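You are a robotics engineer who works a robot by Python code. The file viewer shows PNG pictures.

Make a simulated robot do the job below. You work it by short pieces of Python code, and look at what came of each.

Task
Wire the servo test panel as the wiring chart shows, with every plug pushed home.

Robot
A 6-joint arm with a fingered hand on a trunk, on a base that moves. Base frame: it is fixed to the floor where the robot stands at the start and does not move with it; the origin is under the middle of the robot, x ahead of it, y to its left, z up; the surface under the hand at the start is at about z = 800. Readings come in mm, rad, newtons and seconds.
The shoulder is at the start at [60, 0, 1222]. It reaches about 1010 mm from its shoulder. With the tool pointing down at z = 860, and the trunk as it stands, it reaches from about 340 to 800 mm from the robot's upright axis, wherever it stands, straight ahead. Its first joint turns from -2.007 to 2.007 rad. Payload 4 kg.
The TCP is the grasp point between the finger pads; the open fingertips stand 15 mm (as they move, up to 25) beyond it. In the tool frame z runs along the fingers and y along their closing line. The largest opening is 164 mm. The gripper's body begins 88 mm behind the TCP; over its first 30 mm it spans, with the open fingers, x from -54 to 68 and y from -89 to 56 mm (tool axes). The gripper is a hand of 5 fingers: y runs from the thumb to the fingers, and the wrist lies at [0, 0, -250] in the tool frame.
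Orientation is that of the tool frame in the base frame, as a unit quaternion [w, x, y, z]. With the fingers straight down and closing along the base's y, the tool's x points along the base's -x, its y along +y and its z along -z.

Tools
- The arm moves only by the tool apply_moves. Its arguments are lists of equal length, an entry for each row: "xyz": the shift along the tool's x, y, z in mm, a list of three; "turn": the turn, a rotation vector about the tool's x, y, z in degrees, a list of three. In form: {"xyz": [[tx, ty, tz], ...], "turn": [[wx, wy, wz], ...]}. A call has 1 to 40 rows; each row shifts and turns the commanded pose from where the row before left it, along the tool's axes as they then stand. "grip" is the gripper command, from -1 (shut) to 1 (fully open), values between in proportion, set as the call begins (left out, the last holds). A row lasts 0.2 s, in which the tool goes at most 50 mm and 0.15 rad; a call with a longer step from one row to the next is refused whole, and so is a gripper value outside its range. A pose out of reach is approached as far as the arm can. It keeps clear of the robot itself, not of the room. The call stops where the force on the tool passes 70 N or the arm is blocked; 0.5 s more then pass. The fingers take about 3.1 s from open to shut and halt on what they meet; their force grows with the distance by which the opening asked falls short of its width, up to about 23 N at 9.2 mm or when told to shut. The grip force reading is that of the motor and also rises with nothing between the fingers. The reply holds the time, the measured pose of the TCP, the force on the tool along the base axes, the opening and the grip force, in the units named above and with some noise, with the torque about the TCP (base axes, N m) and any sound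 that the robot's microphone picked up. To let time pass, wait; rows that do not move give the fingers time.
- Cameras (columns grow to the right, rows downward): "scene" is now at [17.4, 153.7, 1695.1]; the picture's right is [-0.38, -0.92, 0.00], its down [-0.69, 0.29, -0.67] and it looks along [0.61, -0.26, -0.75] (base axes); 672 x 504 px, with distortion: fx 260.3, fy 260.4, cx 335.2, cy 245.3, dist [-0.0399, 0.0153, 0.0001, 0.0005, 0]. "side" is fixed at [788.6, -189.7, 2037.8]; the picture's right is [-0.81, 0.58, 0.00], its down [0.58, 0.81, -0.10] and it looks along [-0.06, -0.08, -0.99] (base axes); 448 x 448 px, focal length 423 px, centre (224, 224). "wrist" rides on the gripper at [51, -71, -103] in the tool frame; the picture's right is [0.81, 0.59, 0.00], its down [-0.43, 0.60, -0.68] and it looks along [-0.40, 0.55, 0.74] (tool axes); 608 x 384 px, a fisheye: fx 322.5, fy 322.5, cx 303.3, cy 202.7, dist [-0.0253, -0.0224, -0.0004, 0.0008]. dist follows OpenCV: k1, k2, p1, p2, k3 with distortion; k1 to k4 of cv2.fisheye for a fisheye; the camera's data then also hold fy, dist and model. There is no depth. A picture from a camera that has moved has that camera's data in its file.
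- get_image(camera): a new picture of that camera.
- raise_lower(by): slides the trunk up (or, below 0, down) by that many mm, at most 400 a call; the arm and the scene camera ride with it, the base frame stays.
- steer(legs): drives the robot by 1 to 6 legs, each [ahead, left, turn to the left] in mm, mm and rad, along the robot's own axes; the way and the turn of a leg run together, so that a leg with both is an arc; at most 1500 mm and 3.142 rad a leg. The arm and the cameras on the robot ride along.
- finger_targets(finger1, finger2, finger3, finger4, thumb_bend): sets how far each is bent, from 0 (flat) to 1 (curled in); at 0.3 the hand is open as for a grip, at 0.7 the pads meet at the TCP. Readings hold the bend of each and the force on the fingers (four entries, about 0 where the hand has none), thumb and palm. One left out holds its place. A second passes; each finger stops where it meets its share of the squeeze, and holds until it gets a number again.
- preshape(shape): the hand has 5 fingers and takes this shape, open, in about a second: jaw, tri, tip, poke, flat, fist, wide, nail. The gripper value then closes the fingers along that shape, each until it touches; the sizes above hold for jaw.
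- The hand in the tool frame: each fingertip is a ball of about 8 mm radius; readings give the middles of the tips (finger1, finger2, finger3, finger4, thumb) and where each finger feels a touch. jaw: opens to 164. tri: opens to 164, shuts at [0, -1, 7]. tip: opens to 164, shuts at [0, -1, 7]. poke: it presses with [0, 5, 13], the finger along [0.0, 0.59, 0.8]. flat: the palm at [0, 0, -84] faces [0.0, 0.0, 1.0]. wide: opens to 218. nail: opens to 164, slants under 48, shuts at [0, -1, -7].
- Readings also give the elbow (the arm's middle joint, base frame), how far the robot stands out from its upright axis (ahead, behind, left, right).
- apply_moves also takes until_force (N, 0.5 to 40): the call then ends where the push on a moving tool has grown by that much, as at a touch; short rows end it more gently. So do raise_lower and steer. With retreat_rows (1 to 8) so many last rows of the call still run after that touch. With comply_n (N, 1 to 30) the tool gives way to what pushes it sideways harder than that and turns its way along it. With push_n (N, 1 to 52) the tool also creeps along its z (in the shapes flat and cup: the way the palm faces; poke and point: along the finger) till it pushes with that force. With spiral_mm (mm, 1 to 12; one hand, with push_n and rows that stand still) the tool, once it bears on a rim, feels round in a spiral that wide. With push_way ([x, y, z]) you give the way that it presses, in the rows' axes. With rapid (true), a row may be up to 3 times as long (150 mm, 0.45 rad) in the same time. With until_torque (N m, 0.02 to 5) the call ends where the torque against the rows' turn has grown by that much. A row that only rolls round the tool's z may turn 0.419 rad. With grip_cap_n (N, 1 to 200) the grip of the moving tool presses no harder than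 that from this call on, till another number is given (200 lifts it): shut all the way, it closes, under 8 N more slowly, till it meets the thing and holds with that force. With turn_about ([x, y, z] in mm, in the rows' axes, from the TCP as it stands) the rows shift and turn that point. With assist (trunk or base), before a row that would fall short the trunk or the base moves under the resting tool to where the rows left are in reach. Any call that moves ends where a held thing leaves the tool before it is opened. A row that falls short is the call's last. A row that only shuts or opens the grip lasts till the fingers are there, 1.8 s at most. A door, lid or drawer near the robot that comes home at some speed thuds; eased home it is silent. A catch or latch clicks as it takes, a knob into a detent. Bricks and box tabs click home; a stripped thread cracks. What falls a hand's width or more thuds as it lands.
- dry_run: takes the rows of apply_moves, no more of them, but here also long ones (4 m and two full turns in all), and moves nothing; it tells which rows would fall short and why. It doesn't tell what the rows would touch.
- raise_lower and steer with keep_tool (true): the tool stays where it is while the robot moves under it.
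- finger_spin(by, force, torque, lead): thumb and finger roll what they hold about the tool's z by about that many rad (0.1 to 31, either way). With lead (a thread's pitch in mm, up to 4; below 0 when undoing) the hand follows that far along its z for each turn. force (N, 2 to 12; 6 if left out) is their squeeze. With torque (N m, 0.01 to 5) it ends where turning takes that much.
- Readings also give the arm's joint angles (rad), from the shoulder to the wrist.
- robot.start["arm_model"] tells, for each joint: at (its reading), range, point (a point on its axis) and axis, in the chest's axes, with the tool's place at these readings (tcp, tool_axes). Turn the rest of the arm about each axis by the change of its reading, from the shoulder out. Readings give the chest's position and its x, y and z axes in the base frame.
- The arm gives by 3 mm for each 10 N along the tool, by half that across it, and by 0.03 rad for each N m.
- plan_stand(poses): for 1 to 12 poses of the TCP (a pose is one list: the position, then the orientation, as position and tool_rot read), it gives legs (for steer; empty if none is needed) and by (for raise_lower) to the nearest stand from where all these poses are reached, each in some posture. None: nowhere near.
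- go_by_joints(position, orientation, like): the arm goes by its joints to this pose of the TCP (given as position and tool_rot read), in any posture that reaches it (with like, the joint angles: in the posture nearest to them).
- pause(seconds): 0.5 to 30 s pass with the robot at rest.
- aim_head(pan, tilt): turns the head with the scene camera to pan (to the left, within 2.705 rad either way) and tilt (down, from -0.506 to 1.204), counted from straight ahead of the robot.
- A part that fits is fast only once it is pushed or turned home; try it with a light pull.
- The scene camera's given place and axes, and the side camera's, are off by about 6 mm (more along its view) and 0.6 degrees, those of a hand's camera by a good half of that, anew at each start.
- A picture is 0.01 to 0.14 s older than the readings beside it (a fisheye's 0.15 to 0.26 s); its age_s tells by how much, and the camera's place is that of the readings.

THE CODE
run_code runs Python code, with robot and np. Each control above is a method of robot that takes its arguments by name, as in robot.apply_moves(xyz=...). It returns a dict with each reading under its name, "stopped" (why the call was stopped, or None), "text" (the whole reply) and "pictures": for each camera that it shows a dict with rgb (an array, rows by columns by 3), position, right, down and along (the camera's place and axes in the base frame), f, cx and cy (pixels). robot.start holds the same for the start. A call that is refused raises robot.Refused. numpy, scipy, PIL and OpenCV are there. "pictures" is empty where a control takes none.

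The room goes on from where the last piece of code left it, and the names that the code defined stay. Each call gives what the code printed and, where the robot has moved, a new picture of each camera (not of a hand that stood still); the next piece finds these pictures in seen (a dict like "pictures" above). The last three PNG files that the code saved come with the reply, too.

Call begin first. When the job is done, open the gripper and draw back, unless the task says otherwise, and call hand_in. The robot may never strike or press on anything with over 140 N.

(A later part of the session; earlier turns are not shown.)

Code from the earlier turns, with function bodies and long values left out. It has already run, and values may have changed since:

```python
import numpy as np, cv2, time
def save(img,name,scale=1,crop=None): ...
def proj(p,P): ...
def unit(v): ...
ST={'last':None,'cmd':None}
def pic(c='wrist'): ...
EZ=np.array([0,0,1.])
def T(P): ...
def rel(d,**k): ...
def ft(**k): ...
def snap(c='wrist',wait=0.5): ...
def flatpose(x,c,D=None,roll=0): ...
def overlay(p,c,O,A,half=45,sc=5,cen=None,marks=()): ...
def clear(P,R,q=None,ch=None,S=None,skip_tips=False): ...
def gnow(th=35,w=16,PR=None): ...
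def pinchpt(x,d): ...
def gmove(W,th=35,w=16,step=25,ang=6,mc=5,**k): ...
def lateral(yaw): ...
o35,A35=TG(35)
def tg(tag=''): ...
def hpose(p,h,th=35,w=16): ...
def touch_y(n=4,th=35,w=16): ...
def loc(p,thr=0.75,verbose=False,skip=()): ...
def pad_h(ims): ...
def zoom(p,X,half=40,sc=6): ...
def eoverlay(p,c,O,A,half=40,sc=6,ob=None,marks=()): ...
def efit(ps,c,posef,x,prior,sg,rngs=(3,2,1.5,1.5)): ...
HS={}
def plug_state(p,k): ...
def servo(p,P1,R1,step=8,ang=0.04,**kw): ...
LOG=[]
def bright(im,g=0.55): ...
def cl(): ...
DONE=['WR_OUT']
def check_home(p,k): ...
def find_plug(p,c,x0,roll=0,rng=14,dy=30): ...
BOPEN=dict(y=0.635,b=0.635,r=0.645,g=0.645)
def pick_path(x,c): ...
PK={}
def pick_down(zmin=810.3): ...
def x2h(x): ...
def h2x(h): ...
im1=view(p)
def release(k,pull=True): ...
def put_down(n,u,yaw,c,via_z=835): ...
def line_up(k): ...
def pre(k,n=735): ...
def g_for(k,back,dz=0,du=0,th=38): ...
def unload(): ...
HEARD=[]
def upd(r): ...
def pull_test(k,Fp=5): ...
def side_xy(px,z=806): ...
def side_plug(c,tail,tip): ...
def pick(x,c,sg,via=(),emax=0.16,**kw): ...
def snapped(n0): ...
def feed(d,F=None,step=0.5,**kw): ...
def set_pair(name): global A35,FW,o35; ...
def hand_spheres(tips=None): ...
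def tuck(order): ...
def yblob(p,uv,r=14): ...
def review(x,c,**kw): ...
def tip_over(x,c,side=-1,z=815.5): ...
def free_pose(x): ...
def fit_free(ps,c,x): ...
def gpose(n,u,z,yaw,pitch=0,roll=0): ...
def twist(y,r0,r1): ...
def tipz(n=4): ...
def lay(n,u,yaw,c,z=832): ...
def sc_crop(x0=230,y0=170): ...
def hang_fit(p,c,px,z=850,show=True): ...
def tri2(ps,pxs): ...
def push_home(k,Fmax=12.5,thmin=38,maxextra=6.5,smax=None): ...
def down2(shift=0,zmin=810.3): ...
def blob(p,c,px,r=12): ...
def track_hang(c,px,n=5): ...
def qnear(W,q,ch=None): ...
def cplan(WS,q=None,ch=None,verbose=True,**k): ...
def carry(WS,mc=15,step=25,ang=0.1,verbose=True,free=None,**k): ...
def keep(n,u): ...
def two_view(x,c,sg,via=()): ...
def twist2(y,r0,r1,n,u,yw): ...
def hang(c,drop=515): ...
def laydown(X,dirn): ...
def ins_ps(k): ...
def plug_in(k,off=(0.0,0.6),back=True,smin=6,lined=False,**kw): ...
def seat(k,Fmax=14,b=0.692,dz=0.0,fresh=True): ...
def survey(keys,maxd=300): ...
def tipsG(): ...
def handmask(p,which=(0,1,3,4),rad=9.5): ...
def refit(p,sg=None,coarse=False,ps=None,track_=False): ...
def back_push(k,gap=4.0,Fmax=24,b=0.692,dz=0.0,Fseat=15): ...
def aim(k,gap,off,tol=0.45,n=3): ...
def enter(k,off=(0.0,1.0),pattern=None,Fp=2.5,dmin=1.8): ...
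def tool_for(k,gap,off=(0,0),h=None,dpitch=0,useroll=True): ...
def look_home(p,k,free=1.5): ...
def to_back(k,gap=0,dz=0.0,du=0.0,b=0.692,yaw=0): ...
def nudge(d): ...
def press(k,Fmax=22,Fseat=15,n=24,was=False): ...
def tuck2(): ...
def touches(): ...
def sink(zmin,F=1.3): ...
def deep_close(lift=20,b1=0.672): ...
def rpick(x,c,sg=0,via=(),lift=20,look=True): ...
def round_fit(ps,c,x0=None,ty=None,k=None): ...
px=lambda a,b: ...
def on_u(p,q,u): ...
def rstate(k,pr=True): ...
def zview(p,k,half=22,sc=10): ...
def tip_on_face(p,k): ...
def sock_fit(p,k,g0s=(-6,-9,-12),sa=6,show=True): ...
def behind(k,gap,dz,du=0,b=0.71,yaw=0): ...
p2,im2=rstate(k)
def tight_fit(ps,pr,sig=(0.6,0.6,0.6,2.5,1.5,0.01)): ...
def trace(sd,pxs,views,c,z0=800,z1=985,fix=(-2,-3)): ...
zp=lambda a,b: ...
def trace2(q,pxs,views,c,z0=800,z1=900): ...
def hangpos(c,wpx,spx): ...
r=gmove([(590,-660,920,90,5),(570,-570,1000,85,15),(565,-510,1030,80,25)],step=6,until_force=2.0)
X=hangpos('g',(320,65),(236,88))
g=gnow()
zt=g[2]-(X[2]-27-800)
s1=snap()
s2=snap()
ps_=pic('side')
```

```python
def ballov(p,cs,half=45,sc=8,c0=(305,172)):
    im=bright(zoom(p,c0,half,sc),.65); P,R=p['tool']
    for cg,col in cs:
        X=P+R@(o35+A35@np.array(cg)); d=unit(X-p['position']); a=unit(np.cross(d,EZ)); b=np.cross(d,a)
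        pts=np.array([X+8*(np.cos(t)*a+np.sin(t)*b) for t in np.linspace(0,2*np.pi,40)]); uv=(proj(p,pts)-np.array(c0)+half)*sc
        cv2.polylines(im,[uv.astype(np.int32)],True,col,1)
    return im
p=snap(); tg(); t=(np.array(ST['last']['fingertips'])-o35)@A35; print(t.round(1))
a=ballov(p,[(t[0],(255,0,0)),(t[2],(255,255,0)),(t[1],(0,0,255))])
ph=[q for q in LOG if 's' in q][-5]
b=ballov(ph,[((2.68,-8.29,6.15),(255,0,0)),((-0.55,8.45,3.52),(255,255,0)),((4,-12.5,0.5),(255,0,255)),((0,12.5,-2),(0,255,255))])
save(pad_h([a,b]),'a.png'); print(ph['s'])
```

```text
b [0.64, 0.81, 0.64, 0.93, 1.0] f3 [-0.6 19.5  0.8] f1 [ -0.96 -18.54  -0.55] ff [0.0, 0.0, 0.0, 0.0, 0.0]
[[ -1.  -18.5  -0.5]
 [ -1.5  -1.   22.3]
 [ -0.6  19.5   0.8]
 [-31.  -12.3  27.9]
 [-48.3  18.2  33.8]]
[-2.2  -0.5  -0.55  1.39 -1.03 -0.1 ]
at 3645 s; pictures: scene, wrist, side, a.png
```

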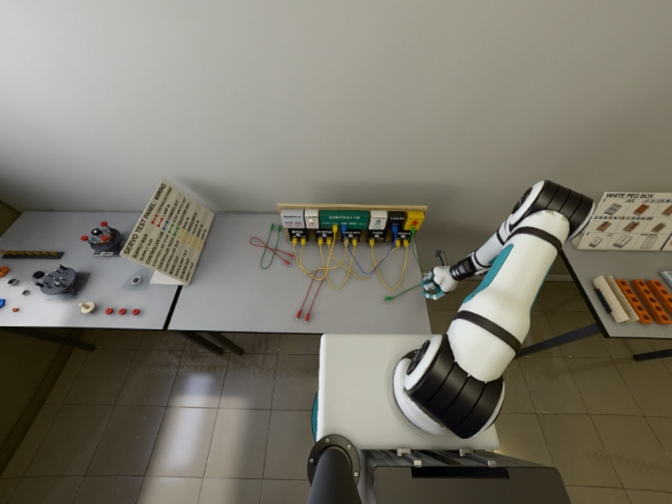

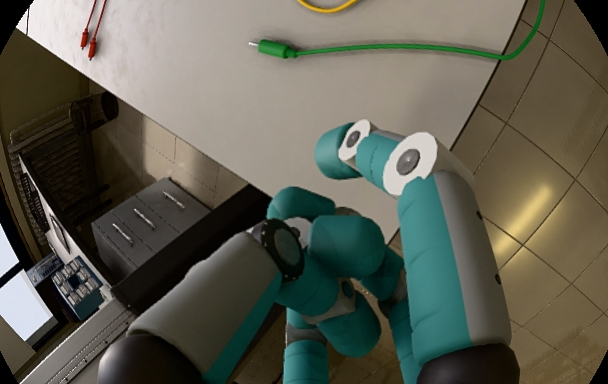

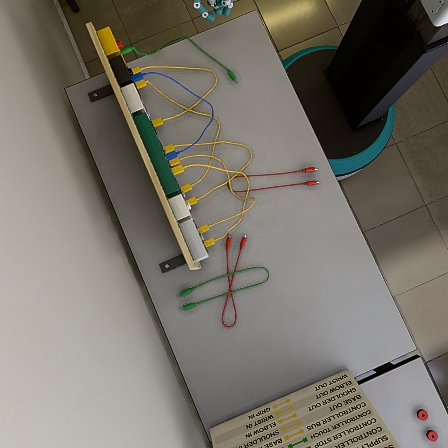

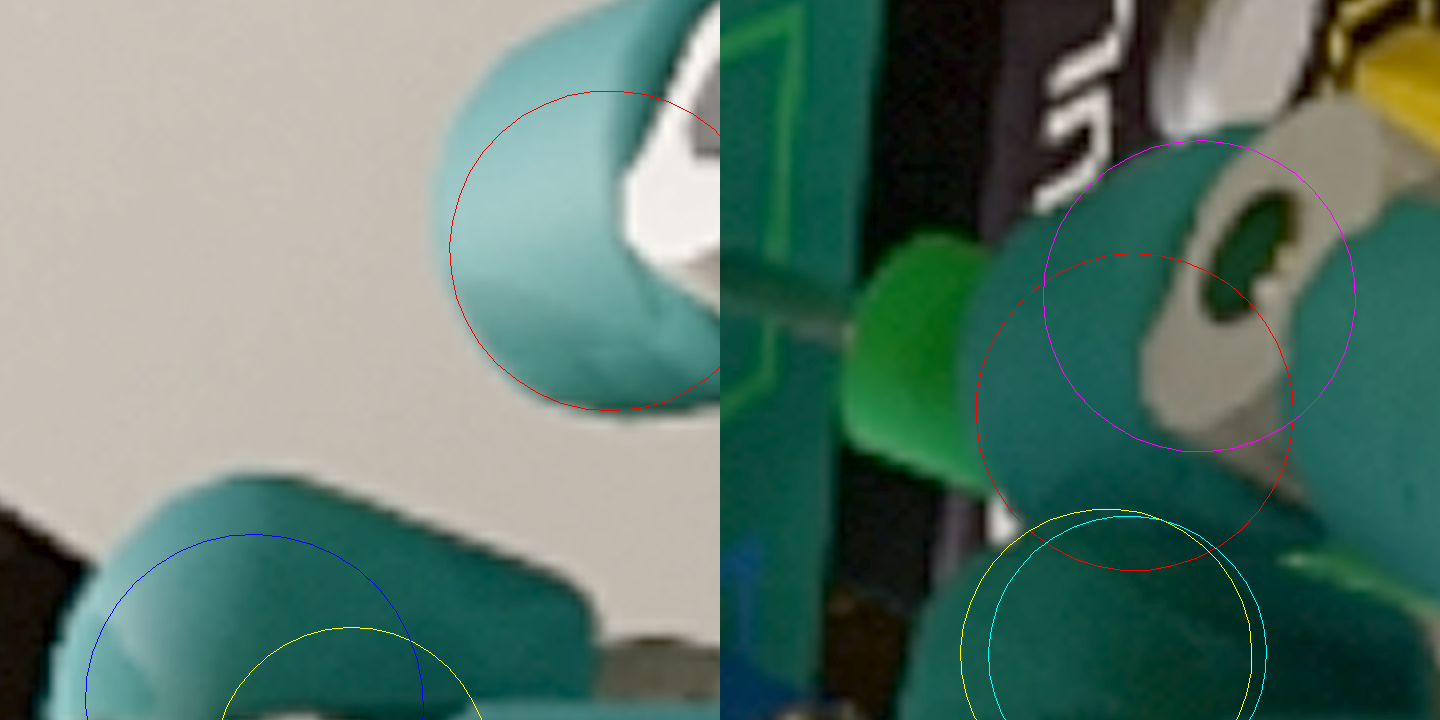

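```python
x=side_plug('g',(229,69),(237,82)); c='g'
keep(100,-420); W=pick_path(x,c); carry([(W[0],0)],step=30,ang=0.12); g=pinchpt(x,20); v=g+42*lateral(x[2]); gmove([(*v,843,x[2])]); p=snap(); x,e=find_plug(p,c,x,rng=10,dy=25); print('plug',x,e)
PK.update(x=x,c=c,roll=0,p=p); im=pick_down(); print(gnow())
def rep(tag=''):
    r=upd(robot.pause(seconds=0.5)); t=(np.array(r['fingertips'])-o35)@A35
    print(tag,'b',r['bend'][0],r['bend'][2],'f1',t[0].round(1),'f3',t[2].round(1),'ff',r['finger forces'][0],r['finger forces'][2],'T',[(a,c_) for a,b,c_ in touches()],'F',T(r['mean force']).round(1),'z %.1f'%gnow()[2])
for b in (0.665,0.675,0.685,0.695,0.705,0.715):
    ft(finger1=b,finger3=b); rep('%.3f'%b)
save(pad_h([im,bright(zoom(snap(),(305,172),45,6),.7)]),'a.png')
```

```text
side fit [ 554.27 -530.76   98.61] 0.10
base (array([  99.93, -419.27]), np.float64(0.000803223046874274)) None
None [ 546.5  -660.71  940.47   88.07    4.88   -0.11] [0.763, 1.239, 0.0, 1.532, -2.597, -0.815, -2.136]
carry 4 rows margin 0.28 {} yaw 90..99 (span 8) pitch -0..4 roll 0 q [ 0.63  1.27  1.66 -2.52 -0.78 -2.29]
plug [ 555.53 -529.21   96.86] 0.09009962601400305
down at [ 558.84 -548.46  810.98] want [ 558.04 -550.06] touch [(1, np.float64(799.7)), (3, np.float64(800.1))] F [0.05, -0.52, 4.02]
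[ 557.81 -547.53  812.13   96.92   -0.04   -0.01]
0.665 b 0.66 0.66 f1 [ -0.1 -15.4  -0.1] f3 [ 0.3 15.5  0.6] ff 0.0 0.0 T [] F [ 0.2 -0.1  0.2] z 812.1
0.675 b 0.67 0.67 f1 [  0.  -13.6   0.2] f3 [ 0.5 14.5  1.2] ff 0.0 0.0 T [] F [ 0.2 -0.2  0.1] z 812.1
0.685 b 0.69 0.68 f1 [  1.6 -10.4   0.7] f3 [ 0.8 12.2 -0.8] ff 2.0 1.2 T [(1, [0.4, -4.0, -2.2]), (3, [0.4, 5.8, -2.8])] F [0.3 0.  0.7] z 812.2
0.695 b 0.68 0.68 f1 [  3.2 -10.5   0. ] f3 [ 3.1 10.   0.8] ff 3.8 4.5 T [(1, [2.6, -5.7, -2.6]), (3, [4.1, 4.9, -3.1])] F [-0.7 -0.6  2.4] z 811.8
0.705 b 0.69 0.68 f1 [ 3.  -8.8  1. ] f3 [ 2.2 12.  -0.2] ff 8.0 7.4 T [(1, [2.9, -4.0, -2.3]), (3, [3.1, 5.4, -2.6])] F [0.8 0.1 3.2] z 811.9
0.715 b 0.68 0.7 f1 [ 2.9 -9.8  0.7] f3 [2.  7.7 2.4] ff 7.7 7.9 T [(1, [2.9, -5.9, -1.5]), (3, [3.2, 4.0, -0.7])] F [-0.5  0.1  2. ] z 811.2
at 3669 s; pictures: scene, wrist, side, a.png
```

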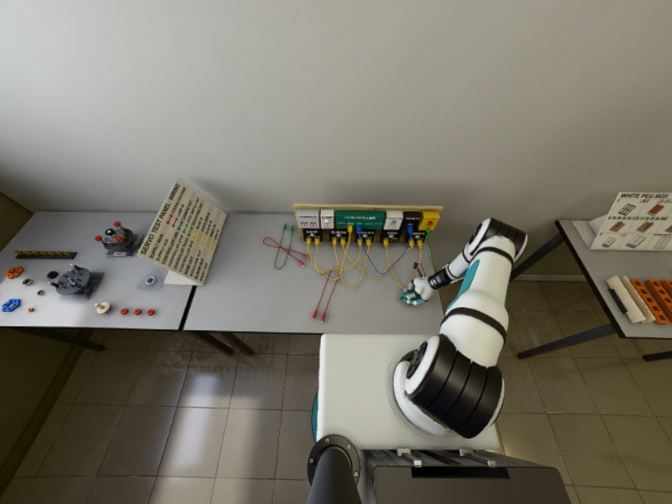

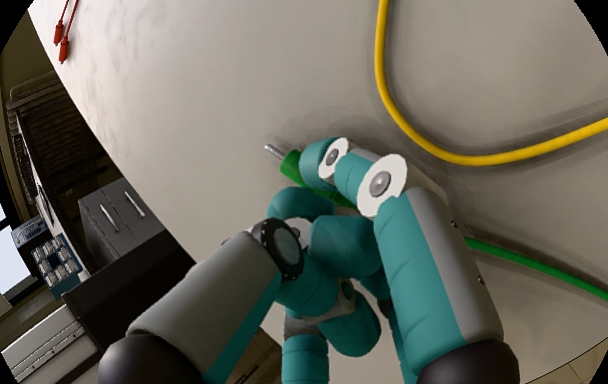

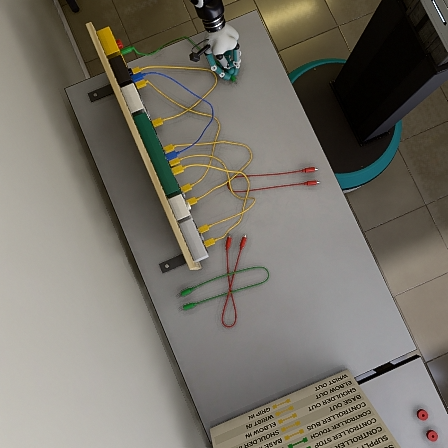

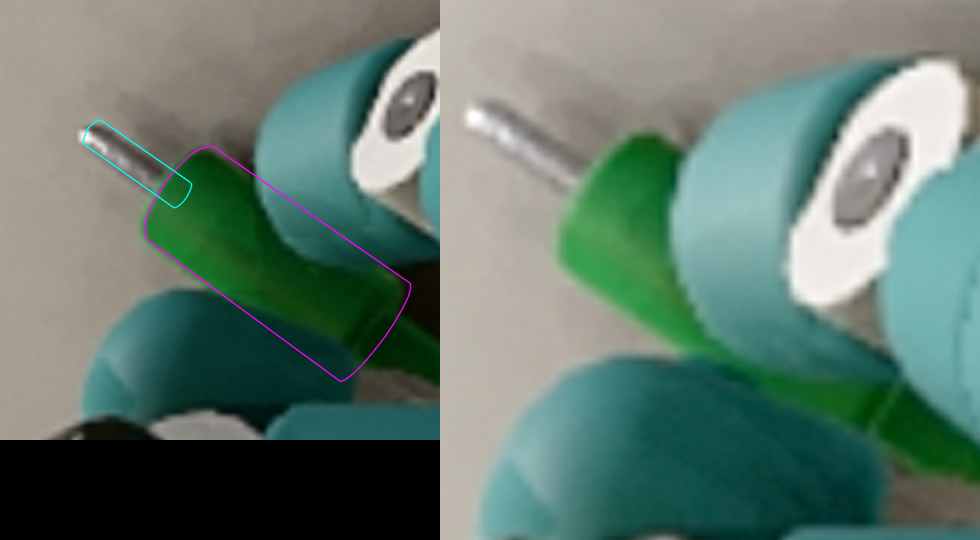

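```python
ft(finger1=0.672,finger3=0.672); rep('open')
for i in range(5):
    rel([0,0,-0.9]); rep('down')
    if T(ST['last']['mean force'])[2]>2.0: break
ft(finger1=0.70,finger3=0.70); rep('closed'); rel([0,0,3],step=1); rep('up3'); rel([0,0,9],step=3); rep('up12')
im1=round_fit([snap()],'g'); upd(robot.pause(seconds=30)); rep('30s'); im2=round_fit([snap()],'g'); save(pad_h([im1,im2]),'a.png')
```

```text
open b 0.67 0.67 f1 [ -0.3 -13.1   0.6] f3 [ 1.8 13.   0.2] ff 0.0 0.1 T [] F [0.1 0.2 0.3] z 811.9
down b 0.67 0.67 f1 [ -0.3 -13.1   0.6] f3 [ 1.8 13.   0.2] ff 0.0 0.1 T [] F [ 0.4  0.3 -0.2] z 811.9
down b 0.67 0.67 f1 [ -0.3 -13.1   0.6] f3 [-0.6 13.   0.4] ff 0.4 0.3 T [(1, [-1.2, -6.2, -2.2]), (3, [-0.1, 6.2, -3.6])] F [ 0.1 -0.2  0.3] z 810.5
down b 0.67 0.68 f1 [  1.3 -14.9   0.6] f3 [-0.7 12.2 -0.6] ff 2.1 2.6 T [(1, [2.3, -10.3, -7.7]), (3, [2.2, 8.5, -6.5])] F [-1.   0.4  2.9] z 809.7
closed b 0.67 0.67 f1 [  1.9 -11.1  -1.5] f3 [ 3.2 10.9 -0.9] ff 11.5 9.2 T [(1, [3.4, -5.9, -5.3]), (3, [1.9, 6.9, -3.2])] F [2.  0.5 8.2] z 811.2
up3 b 0.67 0.66 f1 [ 1.9 -9.8 -1.5] f3 [ 1.  12.  -2.5] ff 8.8 8.8 T [(1, [0.8, -5.6, -3.3]), (3, [1.6, 6.3, -3.2])] F [0.7 1.1 3.6] z 812.8
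up12 b 0.69 0.71 f1 [ 4.8 -8.5  3. ] f3 [-2.5  3.3  0.2] ff 0.0 0.0 T [] F [0.1 0.  0.3] z 819.5
Traceback (most recent call last):
  File "code266", line 6, in <module>
    im1=round_fit([snap()],'g'); upd(robot.pause(seconds=30)); rep('30s'); im2=round_fit([snap()],'g'); save(pad_h([im1,im2]),'a.png')
  File "code217", line 16, in round_fit
    ty=touch_y(8) if ty is None else ty; m=ty.mean(0); d=ty[1]-ty[0]; yw=-np.degrees(np.arctan2(d[0],d[1])); best=None
                                           ^^^^^^^
AttributeError: 'NoneType' object has no attribute 'mean'
at 3682 s; pictures: scene, wrist, side
```

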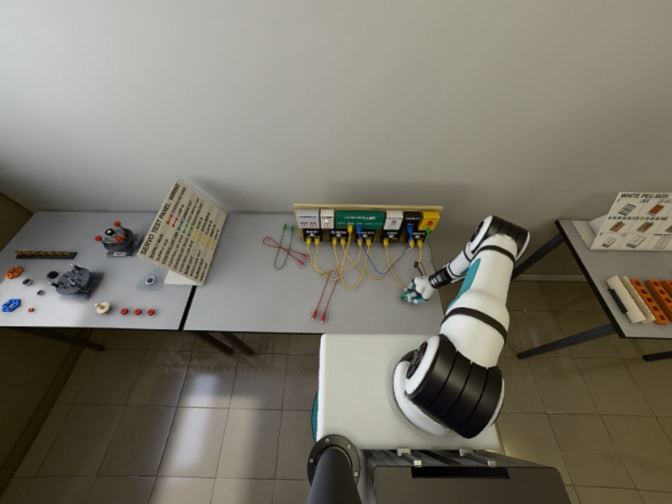

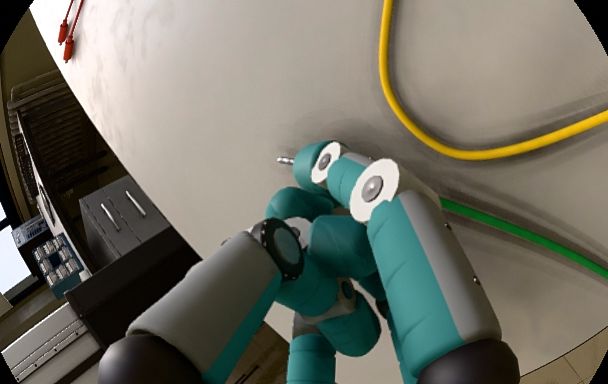

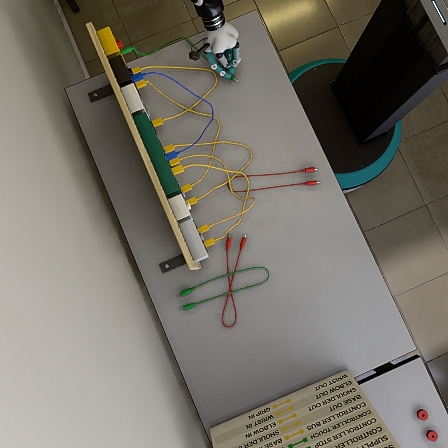

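```python
def relook(x,c='g',lat=42):
    ft(finger1=BOPEN[c],finger3=BOPEN[c]); rel([0,0,843-gnow()[2]],step=8); g=pinchpt(x,20); v=g+lat*lateral(x[2]); gmove([(*v,843,x[2])]); p=snap(); x,e=find_plug(p,c,x,rng=16,dy=35); print('plug',x,'%.2f'%e)
    PK.update(x=x,c=c,roll=0,p=p); return x,overlay(p,c,*flatpose(x,c),half=55,sc=4)
x,im0=relook(x); im=pick_down(); ft(finger1=0.665,finger3=0.665); ft(finger1=0.8,finger3=0.8); rep('closed')
for i in range(6):
    rel([0,0,-0.9]); rep('down')
    if T(ST['last']['mean force'])[2]>6.0: break
save(pad_h([im0,im,bright(zoom(snap(),(305,172),45,6),.7)]),'a.png')
```

```text
plug [ 553.71 -531.94  122.28] 0.10
down at [ 564.35 -549.89  810.74] want [ 564.93 -549.69] touch [(1, np.float64(800.7)), (3, np.float64(800.0))] F [-0.35, 0.09, 1.28]
closed b 0.71 0.71 f1 [  1.6 -10.7   4.6] f3 [ 1.7 10.8  5.1] ff 7.4 7.4 T [(1, [2.9, -5.6, -2.9]), (3, [3.4, 5.7, -3.0])] F [ 0.  -0.4 -0.2] z 811.3
down b 0.71 0.71 f1 [  1.6 -10.7   4.6] f3 [ 1.7 10.8  5.1] ff 7.3 7.3 T [(1, [3.3, -5.5, -3.2]), (3, [3.0, 5.3, -3.4])] F [-0.3  0.3  0.1] z 810.8
down b 0.71 0.71 f1 [  1.6 -10.7   4.6] f3 [ 1.7 10.8  5.1] ff 7.6 7.5 T [(1, [3.6, -6.3, -3.1]), (3, [3.2, 6.3, -3.1])] F [-0.  -0.6  0.2] z 809.8
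down b 0.71 0.71 f1 [  1.6 -10.7   4.6] f3 [ 1.7 10.8  5.1] ff 7.7 7.7 T [(1, [4.1, -5.3, -3.1]), (3, [3.2, 5.2, -3.2])] F [-0.1  0.2  0.6] z 809.8
down b 0.71 0.71 f1 [ 1.6 -9.6  5.2] f3 [ 1.7 10.8  5.9] ff 8.4 8.3 T [(1, [2.9, -5.9, -2.6]), (3, [2.9, 6.7, -1.2])] F [0.3 0.2 2.4] z 808.4
down b 0.71 0.71 f1 [ 1.6 -9.6  5.2] f3 [ 1.7 10.8  5.9] ff 8.6 9.7 T [(1, [2.6, -4.7, -0.9]), (3, [3.7, 6.0, -0.2])] F [-0.2 -1.   4.7] z 808.2
down b 0.71 0.71 f1 [ 1.6 -9.6  5.2] f3 [ 1.7 10.8  5.9] ff 8.6 10.1 T [(1, [3.4, -5.1, -1.1]), (3, [3.4, 5.9, -0.6])] F [-0.3 -1.3  5.3] z 807.8
at 3703 s; pictures: scene, wrist, side, a.png
```

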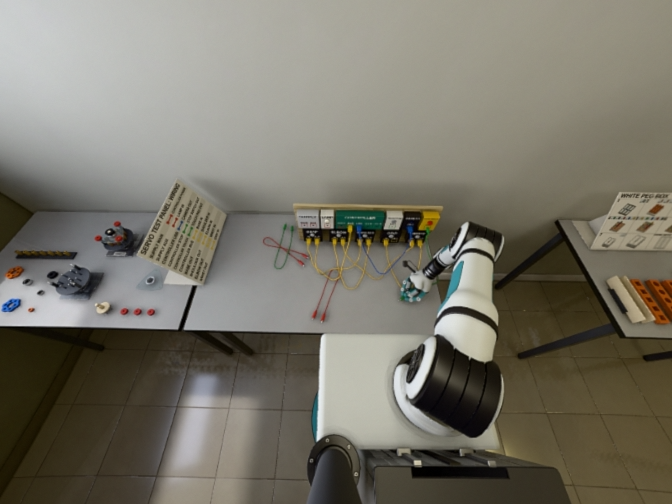

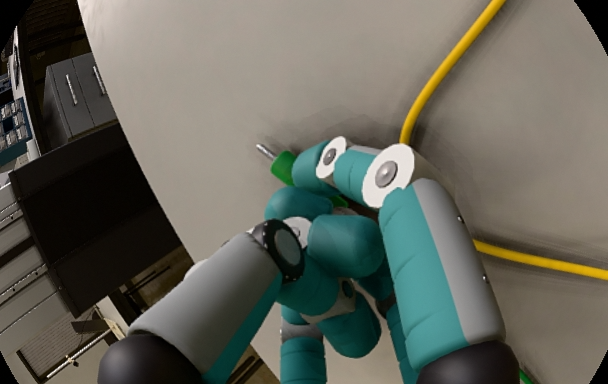

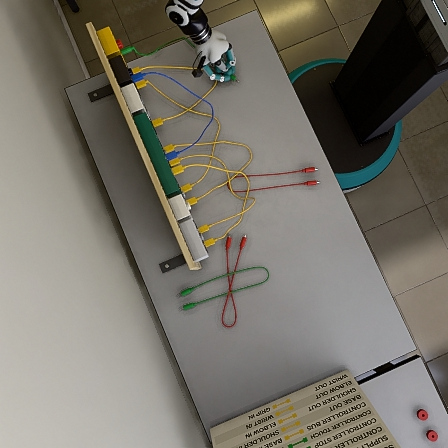

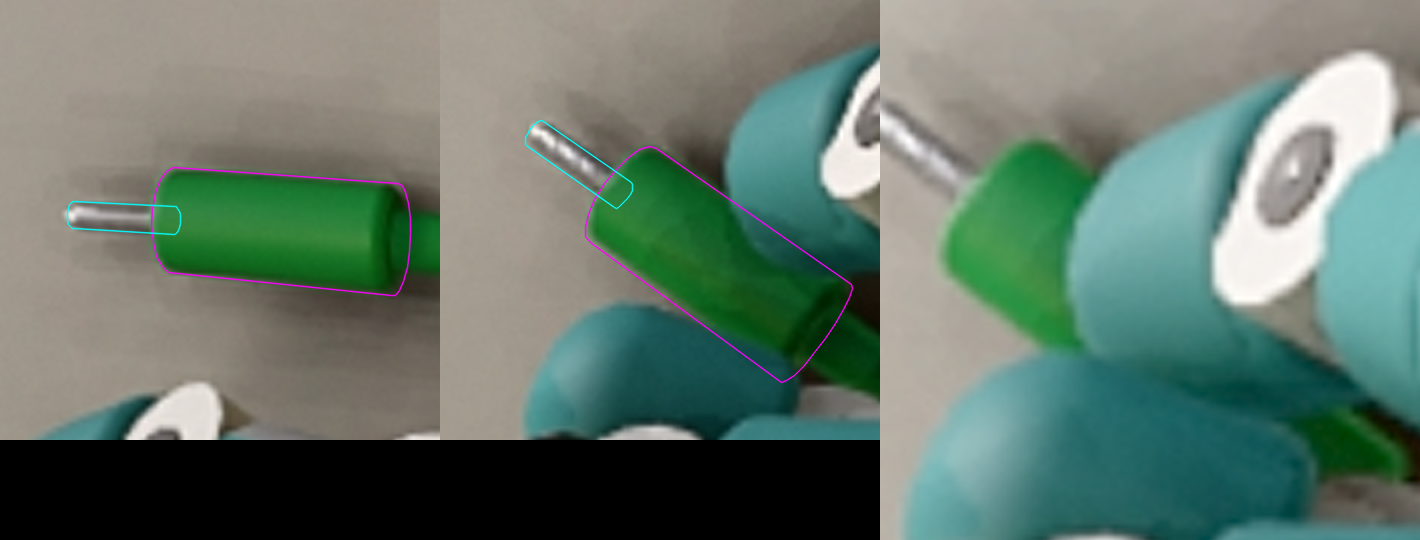

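```python
rel([0,0,3],step=1); rep('up3'); rel([0,0,9],step=3); rep('up12')
im1=round_fit([snap()],'g'); upd(robot.pause(seconds=30)); rep('30s'); im2=round_fit([snap()],'g'); save(pad_h([im1,im2]),'a.png')
```

```text
up3 b 0.71 0.71 f1 [ 1.6 -9.6  5.2] f3 [ 1.7 10.8  5.9] ff 8.6 9.0 T [(1, [3.2, -6.3, -1.9]), (3, [2.8, 5.7, -0.7])] F [0.2 0.5 0.8] z 808.5
up12 b 0.71 0.71 f1 [ 1.6 -9.6  5.2] f3 [ 1.7 10.8  5.9] ff 8.6 9.0 T [(1, [2.7, -5.8, -2.0]), (3, [2.4, 7.0, -0.8])] F [ 0.4  0.6 -0.6] z 817.4
touch [[2.9, -5.7, -2.4], [2.3, 6.6, -1.3]] sep 12.4 yaw 2.8 fit [21.6  0.3 -4.8  1.6 -6.3  0. ] e 0.34 n 80
30s b 0.71 0.71 f1 [ 1.6 -9.6  5.2] f3 [ 1.7 10.8  5.9] ff 8.6 8.9 T [(1, [3.1, -5.6, -2.5]), (3, [3.4, 6.7, -2.8])] F [ 0.3 -0.3  0.2] z 817.4
touch [[2.8, -5.5, -2.4], [2.9, 6.3, -2.2]] sep 11.8 yaw -0.6 fit [21.4  0.4 -4.   0.9 -4.2  0. ] e 0.34 n 82
at 3742 s; pictures: scene, wrist, side, a.png
```

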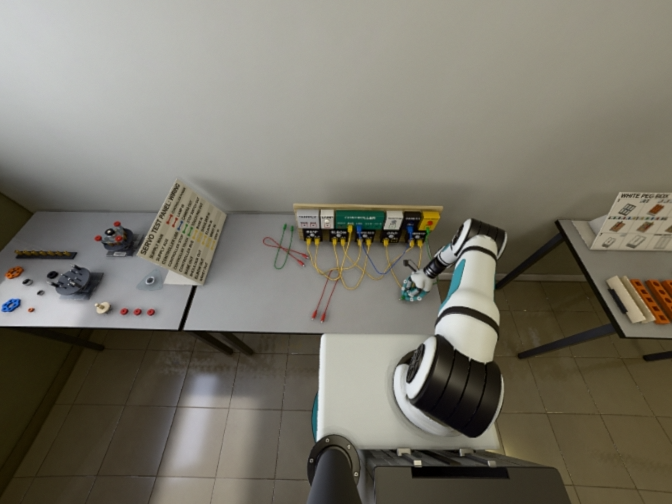

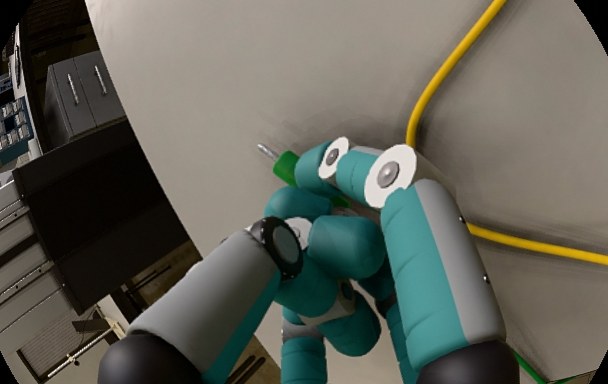

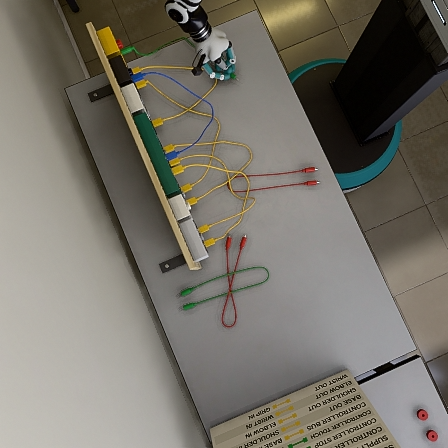

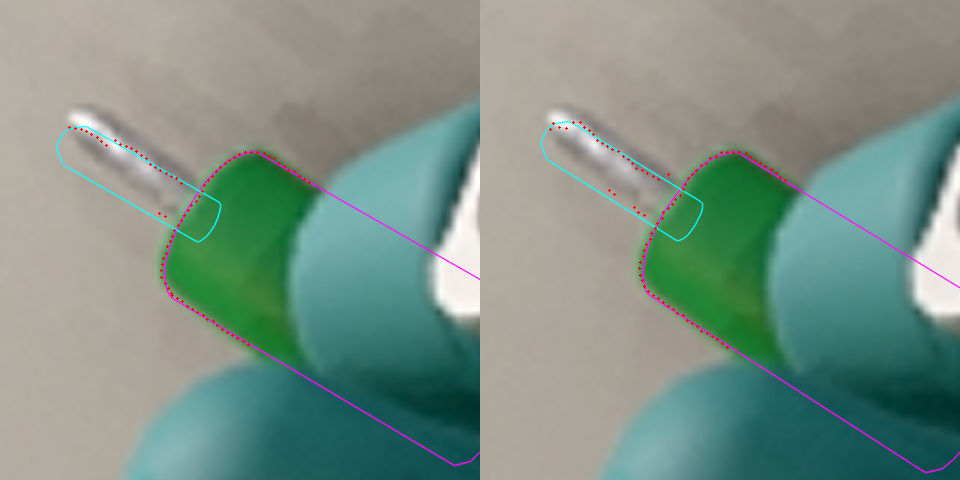

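```python
carry([((560,-530,900,105),0),((610,-480,1000,50),0),((660,-420,1000,10),0)]); rep()
keep(150,-300); gmove([(720,-390,990,0)]); keep(250,-250); carry([pre('STOP')]); rep(); k='STOP'; p,im=rstate(k); save(im,'a.png')
```

```text
carry 28 rows margin 0.13 {'table': 35.4} yaw 118..10 (span 108) pitch -3..0 roll 2 q [ 0.07  0.97  2.15 -0.25 -0.59 -2.5 ]
 b 0.71 0.71 f1 [ 1.2 -8.9  5. ] f3 [ 1.7 10.8  5.9] ff 8.5 8.4 T [(1, [1.8, -4.7, -2.3]), (3, [2.7, 7.1, -1.8])] F [-0.   0.  -0.2] z 1000.8
base (array([ 151.83, -301.83]), np.float64(-0.0037086074018696236)) None
None [ 659.56 -423.8  1001.67    9.94   -0.03   -0.19] [0.44, 0.96, 0.0, 2.206, -0.592, -0.632, -2.543]
base (array([ 247.78, -249.83]), np.float64(-0.004923944141243086)) None
None [ 715.89 -390.79  991.11   -0.02    0.14    0.01] [0.478, 0.99, 0.0, 2.285, -0.41, -0.73, -2.606]
carry 1 rows margin 0.33 {} yaw 0..0 (span 0) pitch -0..-0 roll 0 q [ 0.42  1.02  2.24 -0.37 -0.72 -2.59]
 b 0.71 0.71 f1 [ 1.2 -8.9  5. ] f3 [ 1.7 10.8  5.9] ff 8.4 8.2 T [(1, [1.8, -4.9, -3.6]), (3, [4.0, 6.6, -3.3])] F [-0.2  0.4 -0.2] z 981.7
touch [[2.3, -5.3, -2.8], [3.9, 6.5, -2.9]] sep 11.9 yaw -7.5 fit [19.9  0.8  2.8 -7.6  6.1 -0. ] e 0.48 n 64
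   tip [-61.7  -5.1  10.   -7.4   6.2   0.1] nl 2 F [-0.1 -0.9  0.3] {}
at 3761 s; pictures: scene, wrist, side, a.png
```

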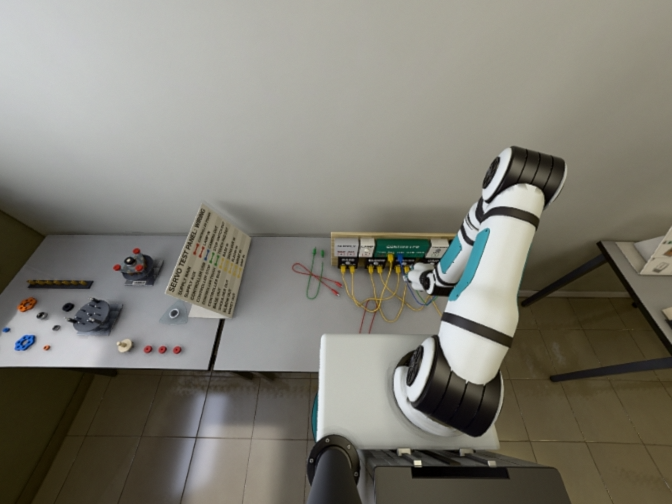

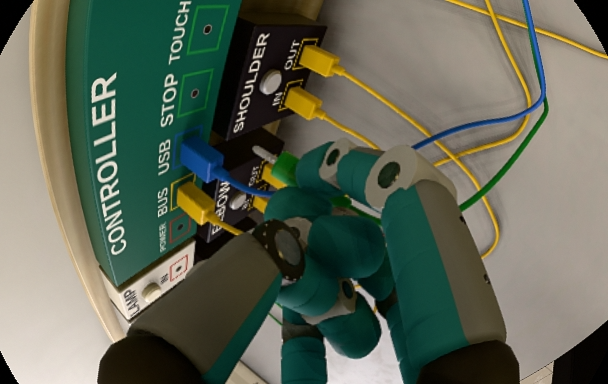

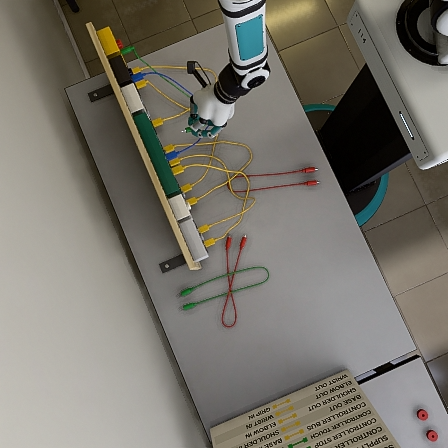

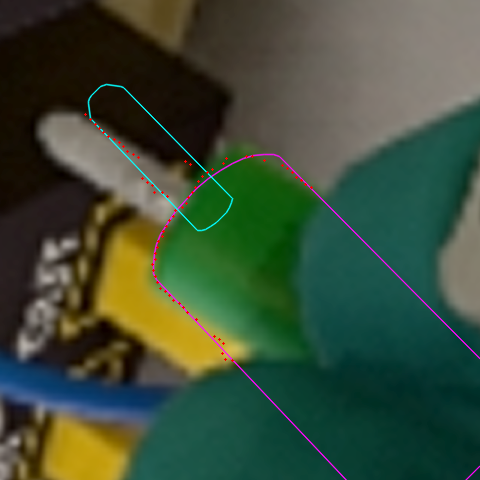

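```python
ty=np.array([[2.3,-5.3,-2.8],[3.9,6.5,-2.9]])
def mfit(ps,c,ty,show=True):
    m=ty.mean(0); d=ty[1]-ty[0]; yw=-np.degrees(np.arctan2(d[0],d[1])); res=[]
    for pt in (-20,-14,-8,-2,4,10):
      for L0 in (20,22.5):
       for dz in (0,-1.5):
        pr=np.array([L0,m[1]-(m[0]-1.5)*np.tan(np.radians(yw)),m[2]+dz,yw,pt,0]); x,e,ob=efit(ps,c,lambda p,x:hpose(p,x2h(x)),pr,pr,[4,0.15,1.5,2.5,10,0.01],rngs=(4,3,2,1.5,1.2)); n=sum(o[1].sum() for o in ob[0])
        res.append((e/(n+1),x,e,ob,n))
    res.sort(key=lambda a:a[0])
    for r in res[:3]: print('  fit',r[1].round(1),'e %.2f n %.0f'%(r[2],r[4]))
    _,x,e,ob,n=res[0]; HS.clear(); HS.update(c=c,y=float(x[1]),h=x2h(x),yaw=float(x[3]),syaw=1.0)
    return bright(eoverlay(ps[-1],c,*hpose(ps[-1],HS['h']),half=40,sc=6,ob=ob[-1]),.8)
save(mfit([p],'g',ty),'a.png'); p['h']=HS['h']; print(plug_state(p,k))
for gap in (22,4,-4,-8,-13):
    P,R=tool_for(k,gap); print(gap,gnow(PR=(P,R)),{a:round(b,1) for a,b in clear(P,R).items() if b<25})
```

```text
fit [21.4  0.8 -3.  -3.2 -9.5  0. ] e 0.24 n 102
  fit [21.4  0.8 -3.  -3.3 -9.4  0. ] e 0.25 n 104
  fit [21.5  0.8 -3.  -3.1 -9.3  0. ] e 0.26 n 104
[-60.22  -2.66  13.48  -3.06  -9.34   0.07]
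22 [ 773.92 -380.65  973.57    3.08    9.44    0.54] {}
4 [ 791.92 -380.65  973.57    3.08    9.44    0.54] {'pUSB': 15.8}
-4 [ 799.92 -380.65  973.57    3.08    9.44    0.54] {'mods': 17.4, 'pUSB': 11.7}
-8 [ 803.92 -380.65  973.57    3.08    9.44    0.54] {'mods': 13.4, 'pUSB': 10.5}
-13 [ 808.92 -380.65  973.57    3.08    9.44    0.54] {'mods': 8.4, 'pUSB': 9.2}
at 3761 s; pictures: a.png
```

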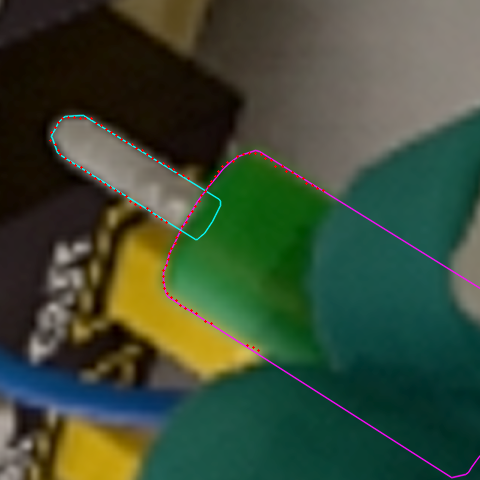

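```python
def rs2(k,sig=(0.8,0.3,0.8,2.0,4,0.01),n=4):
    ty=touch_y(n); p=snap(); loc(p,thr=0.68,skip=DONE); x0=h2x(HS['h']); pr=x0.copy(); m=ty.mean(0); d=ty[1]-ty[0]; yw=-np.degrees(np.arctan2(d[0],d[1])); pr[1]=0.5*(pr[1]+m[1]-(m[0]-1.5)*np.tan(np.radians(yw)))
    c=HS['c']; x,e,ob=efit([p],c,lambda p,x:hpose(p,x2h(x)),pr,pr,list(sig),rngs=(3,2,1.5,1.2,1.2)); n=sum(o[1].sum() for o in ob[0])
    HS['h']=x2h(x); p['h']=HS['h']; p['s']=plug_state(p,k); LOG.append(p)
    print('touch',ty.round(1).tolist(),'yaw %.1f'%yw,'fit',x.round(1),'e %.2f n %.0f'%(e,n),'\n   tip',p['s'].round(1),'nl',p['nloc'],'ff',ST['last']['finger forces'][:3],cl())
    return p,bright(eoverlay(p,c,*hpose(p,HS['h']),half=40,sc=6,ob=ob[-1]),.7)
servo(p,*tool_for(k,24)); p,im=rs2(k); save(im,'a.png')
```

```text
touch [[2.3, -4.9, -2.9], [3.5, 6.4, -2.7]] yaw -6.0 fit [ 21.5   0.8  -3.   -4.4 -11.1   0. ] e 0.23 n 112 
   tip [-23.9   0.1   1.3  -1.   -1.7  -0.4] nl 2 ff [8.4, 0.1, 8.3] {}
at 3764 s; pictures: scene, wrist, side, a.png
```

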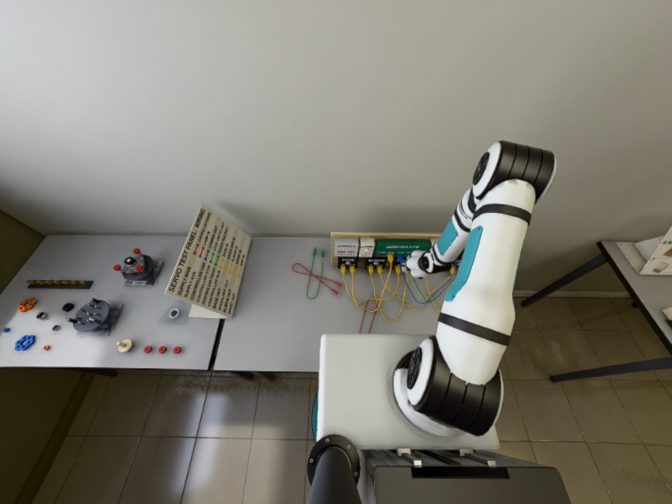

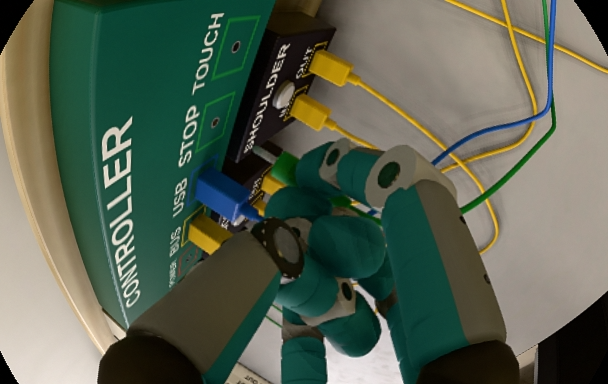

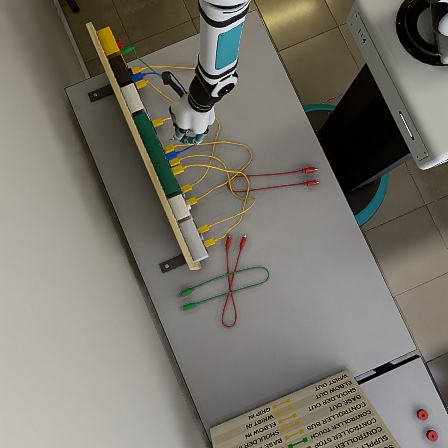

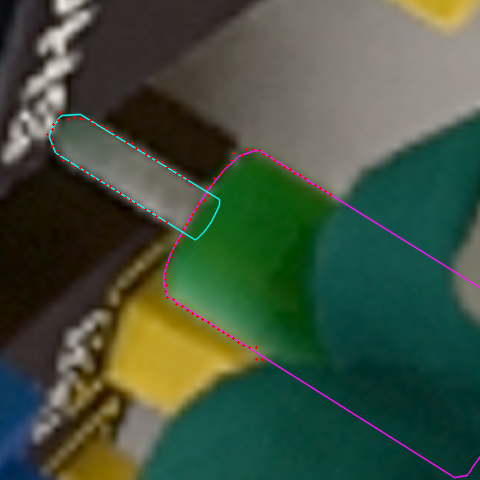

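```python
def probe(k,off=(0,0.2),depth=4.5,Fs=0.9,n=16):
    for i in range(n):
        r=upd(robot.pause(seconds=0.5)); F=T(r['mean force']); p=snap(wait=0); loc(p,thr=0.68,skip=DONE+[k]); p['h']=HS['h']; s=plug_state(p,k); t=touches(); ff=r['finger forces']
        print('  tip',s[:3].round(1),'nl',p['nloc'],'F',F.round(1),'ff',ff[0],ff[2],[c_ for a,b,c_ in t])
        if len(t)<2 or -F[0]>Fs or s[0]>depth: break
        d=np.array([0.7,0,0])
        if s[0]<0.3:
            e=np.array(off)-s[1:3]; d[1:]=np.where(np.abs(e)>0.35,e*0.6,0)
        nudge(d)
    return p
def zv2(p,k): return pad_h([zview(p,k),bright(eoverlay(p,HS['c'],*hpose(p,HS['h']),half=40,sc=6),.7)])
servo(p,*tool_for(k,4.5,(0,0.2)),step=5); p=probe(k); save(zv2(p,k),'a.png')
```

```text
tip [-4.7 -0.1  0.4] nl 1 F [0.3 0.5 0.1] ff 8.3 8.3 [[2.3, -5.7, -3.4], [3.8, 6.4, -3.5]]
  tip [-3.9 -1.3  1. ] nl 1 F [-0.2 -0.3  0.3] ff 8.4 8.3 [[2.3, -5.0, -2.4], [3.9, 5.9, -3.0]]
  tip [-3.5  0.2  0.6] nl 1 F [ 0.2 -0.2 -0. ] ff 8.5 8.3 [[2.3, -4.9, -2.8], [3.7, 6.5, -2.7]]
  tip [-3.5  0.2  0.5] nl 1 F [-0.1  0.3  0. ] ff 8.4 8.2 [[2.1, -5.1, -2.5], [3.2, 6.3, -2.3]]
  tip [-2.5  0.3 -0.4] nl 1 F [ 0.  -0.2 -0.2] ff 8.5 8.3 [[1.5, -5.1, -3.0], [3.4, 6.5, -3.3]]
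  tip [-1.4 -0.7  0.8] nl 1 F [ 0.4 -0.1 -0. ] ff 8.4 8.3 [[2.5, -5.7, -1.8], [3.6, 6.4, -3.1]]
  tip [-0.3 -0.4  0.7] nl 1 F [ 0.1 -0.1 -0.3] ff 8.5 8.3 [[2.3, -4.8, -3.3], [3.1, 6.7, -3.1]]
  tip [ 0.5 -0.5 -0.3] nl 1 F [ 0.1 -0.1 -0. ] ff 8.4 8.3 [[2.5, -5.2, -3.4], [3.6, 6.1, -2.8]]
  tip [ 1.8 -0.1 -0.6] nl 1 F [0.2 0.2 0.3] ff 8.3 8.3 [[3.1, -5.5, -2.8], [4.2, 6.9, -3.4]]
  tip [ 1.6  0.8 -0.1] nl 1 F [-0.1  0.  -0.1] ff 8.4 8.3 [[2.9, -5.0, -2.9], [3.6, 6.9, -3.5]]
  tip [ 1.7  0.  -1. ] nl 1 F [0. 0. 0.] ff 8.4 8.4 [[2.4, -5.6, -2.5], [3.6, 7.1, -2.7]]
  tip [ 2.4  0.2 -0.9] nl 1 F [ 0.3 -0.1  0.1] ff 7.9 7.7 [[3.8, -5.8, -2.6], [2.9, 5.9, -3.1]]
  tip [ 3.9  0.8 -0. ] nl 0 F [ 0.  -0.1 -0.1] ff 8.3 8.1 [[2.8, -5.1, -3.3], [3.6, 6.7, -3.0]]
  tip [ 3.9  0.8 -0. ] nl 0 F [-0.9 -0.4  0.2] ff 8.3 8.1 [[2.2, -4.6, -2.5], [3.7, 6.3, -2.7]]
  tip [ 3.6  0.5 -1.3] nl 1 F [-1.4  0.   0. ] ff 8.5 8.3 [[2.1, -5.9, -2.1], [3.8, 5.9, -2.7]]
at 3779 s; pictures: scene, wrist, side, a.png
```

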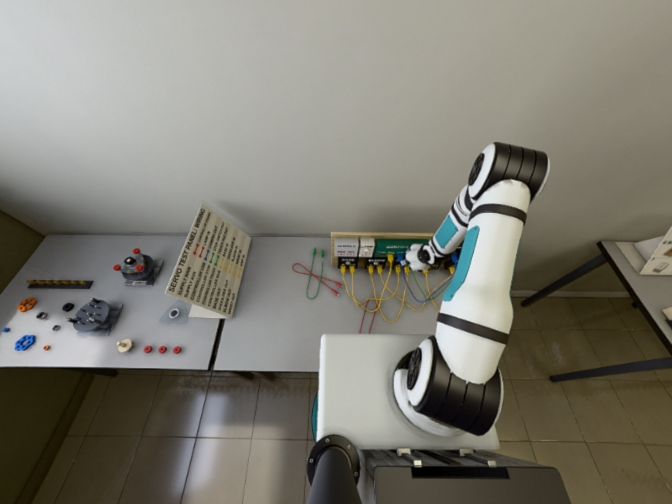

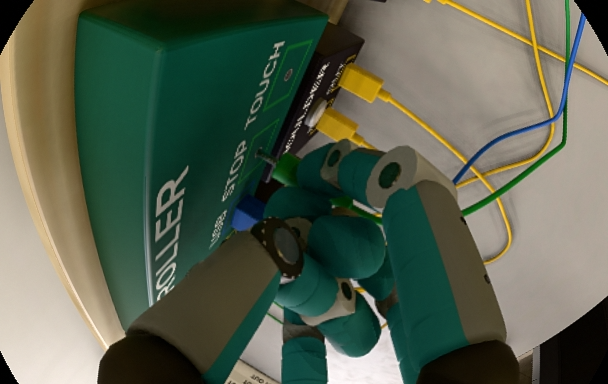

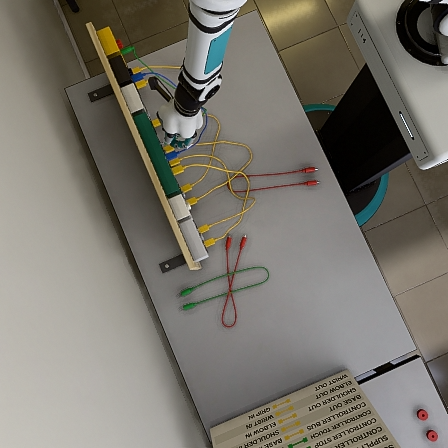

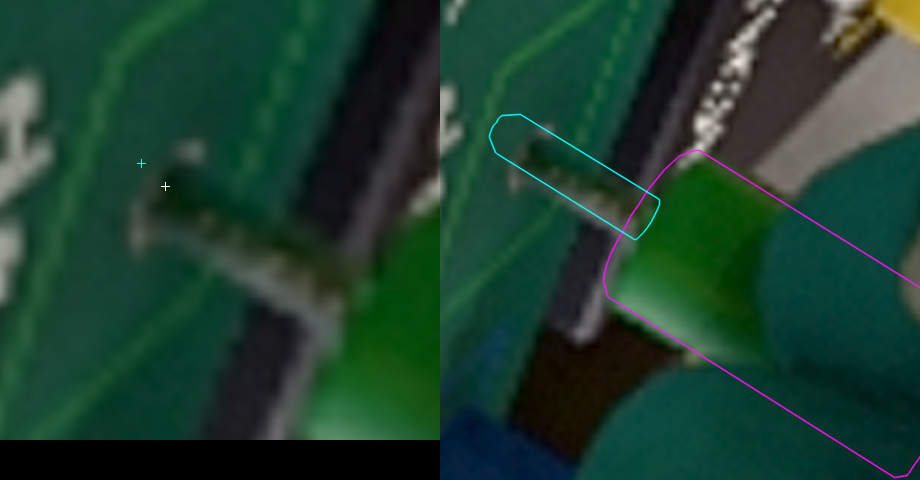

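```python
def rfeed(k,Fmax=6,n=8,d=1.0,depth=12.5):
    n0=len(HEARD)
    for i in range(n):
        F=T(ST['last']['mean force']); dy=float(np.clip(F[1]*0.35,-.5,.5)) if abs(F[1])>0.7 else 0; dz=float(np.clip(F[2]*0.35,-.5,.5)) if abs(F[2])>0.7 else 0
        r=nudge([d,dy,dz]); st=r['stopped']; r=upd(robot.pause(seconds=0.5)); F=T(r['mean force']); p=snap(wait=0); loc(p,thr=0.68,skip=DONE+[k]); p['h']=HS['h']; s=plug_state(p,k); t=touches(); ff=r['finger forces']
        print('  tip',s[:3].round(1),'F',F.round(1),'ff',ff[0],ff[1],ff[2],[c_ for a,b,c_ in t],cl(),'*' if snapped(n0) else '',st or '')
        if len(t)<2 or -F[0]>Fmax or s[0]>depth+3 or min(cl().values(),default=9)<1.5: break
    return p
p=rfeed(k,Fmax=4.5,n=5); x,im=sock_fit(p,k); save(pad_h([im,zview(p,k)]),'a.png')
```

```text
tip [ 5.5  0.7 -0.1] F [-2.1 -0.1  0.4] ff 8.7 0.0 8.4 [[0.5, -5.7, -2.9], [2.3, 6.3, -3.9]] {'mods': 13.7, 'pUSB': 10.6}  
  tip [ 6.6 -0.1 -1.1] F [-2.9  0.3  0.2] ff 8.8 0.1 8.5 [[0.7, -5.8, -3.3], [2.9, 6.9, -3.7]] {'mods': 12.5, 'pUSB': 10.2}  
  tip [ 7.   0.  -0.6] F [-3.1  0.2  0.2] ff 9.0 0.0 8.5 [[1.0, -5.4, -4.0], [2.5, 6.5, -4.1]] {'mods': 12.0, 'pUSB': 10.2}  
  tip [ 6.6  0.7 -0.7] F [-3.8  0.   0. ] ff 8.9 0.0 8.5 [[1.3, -5.9, -3.6], [2.9, 6.3, -3.9]] {'mods': 12.0, 'pUSB': 10.3}  
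  tip [8.4 0.2 0.3] F [-1.9  0.5 -0.4] ff 6.3 0.0 7.0 [[0.7, -5.6, -3.3], [1.3, 6.3, -4.1]] {'mods': 10.4, 'pUSB': 10.6}  
STOP gap 7.9 off [0.2 0.2] yaw -1.0 pitch -2.2 e 0.27
at 3785 s; pictures: scene, wrist, side, a.png
```

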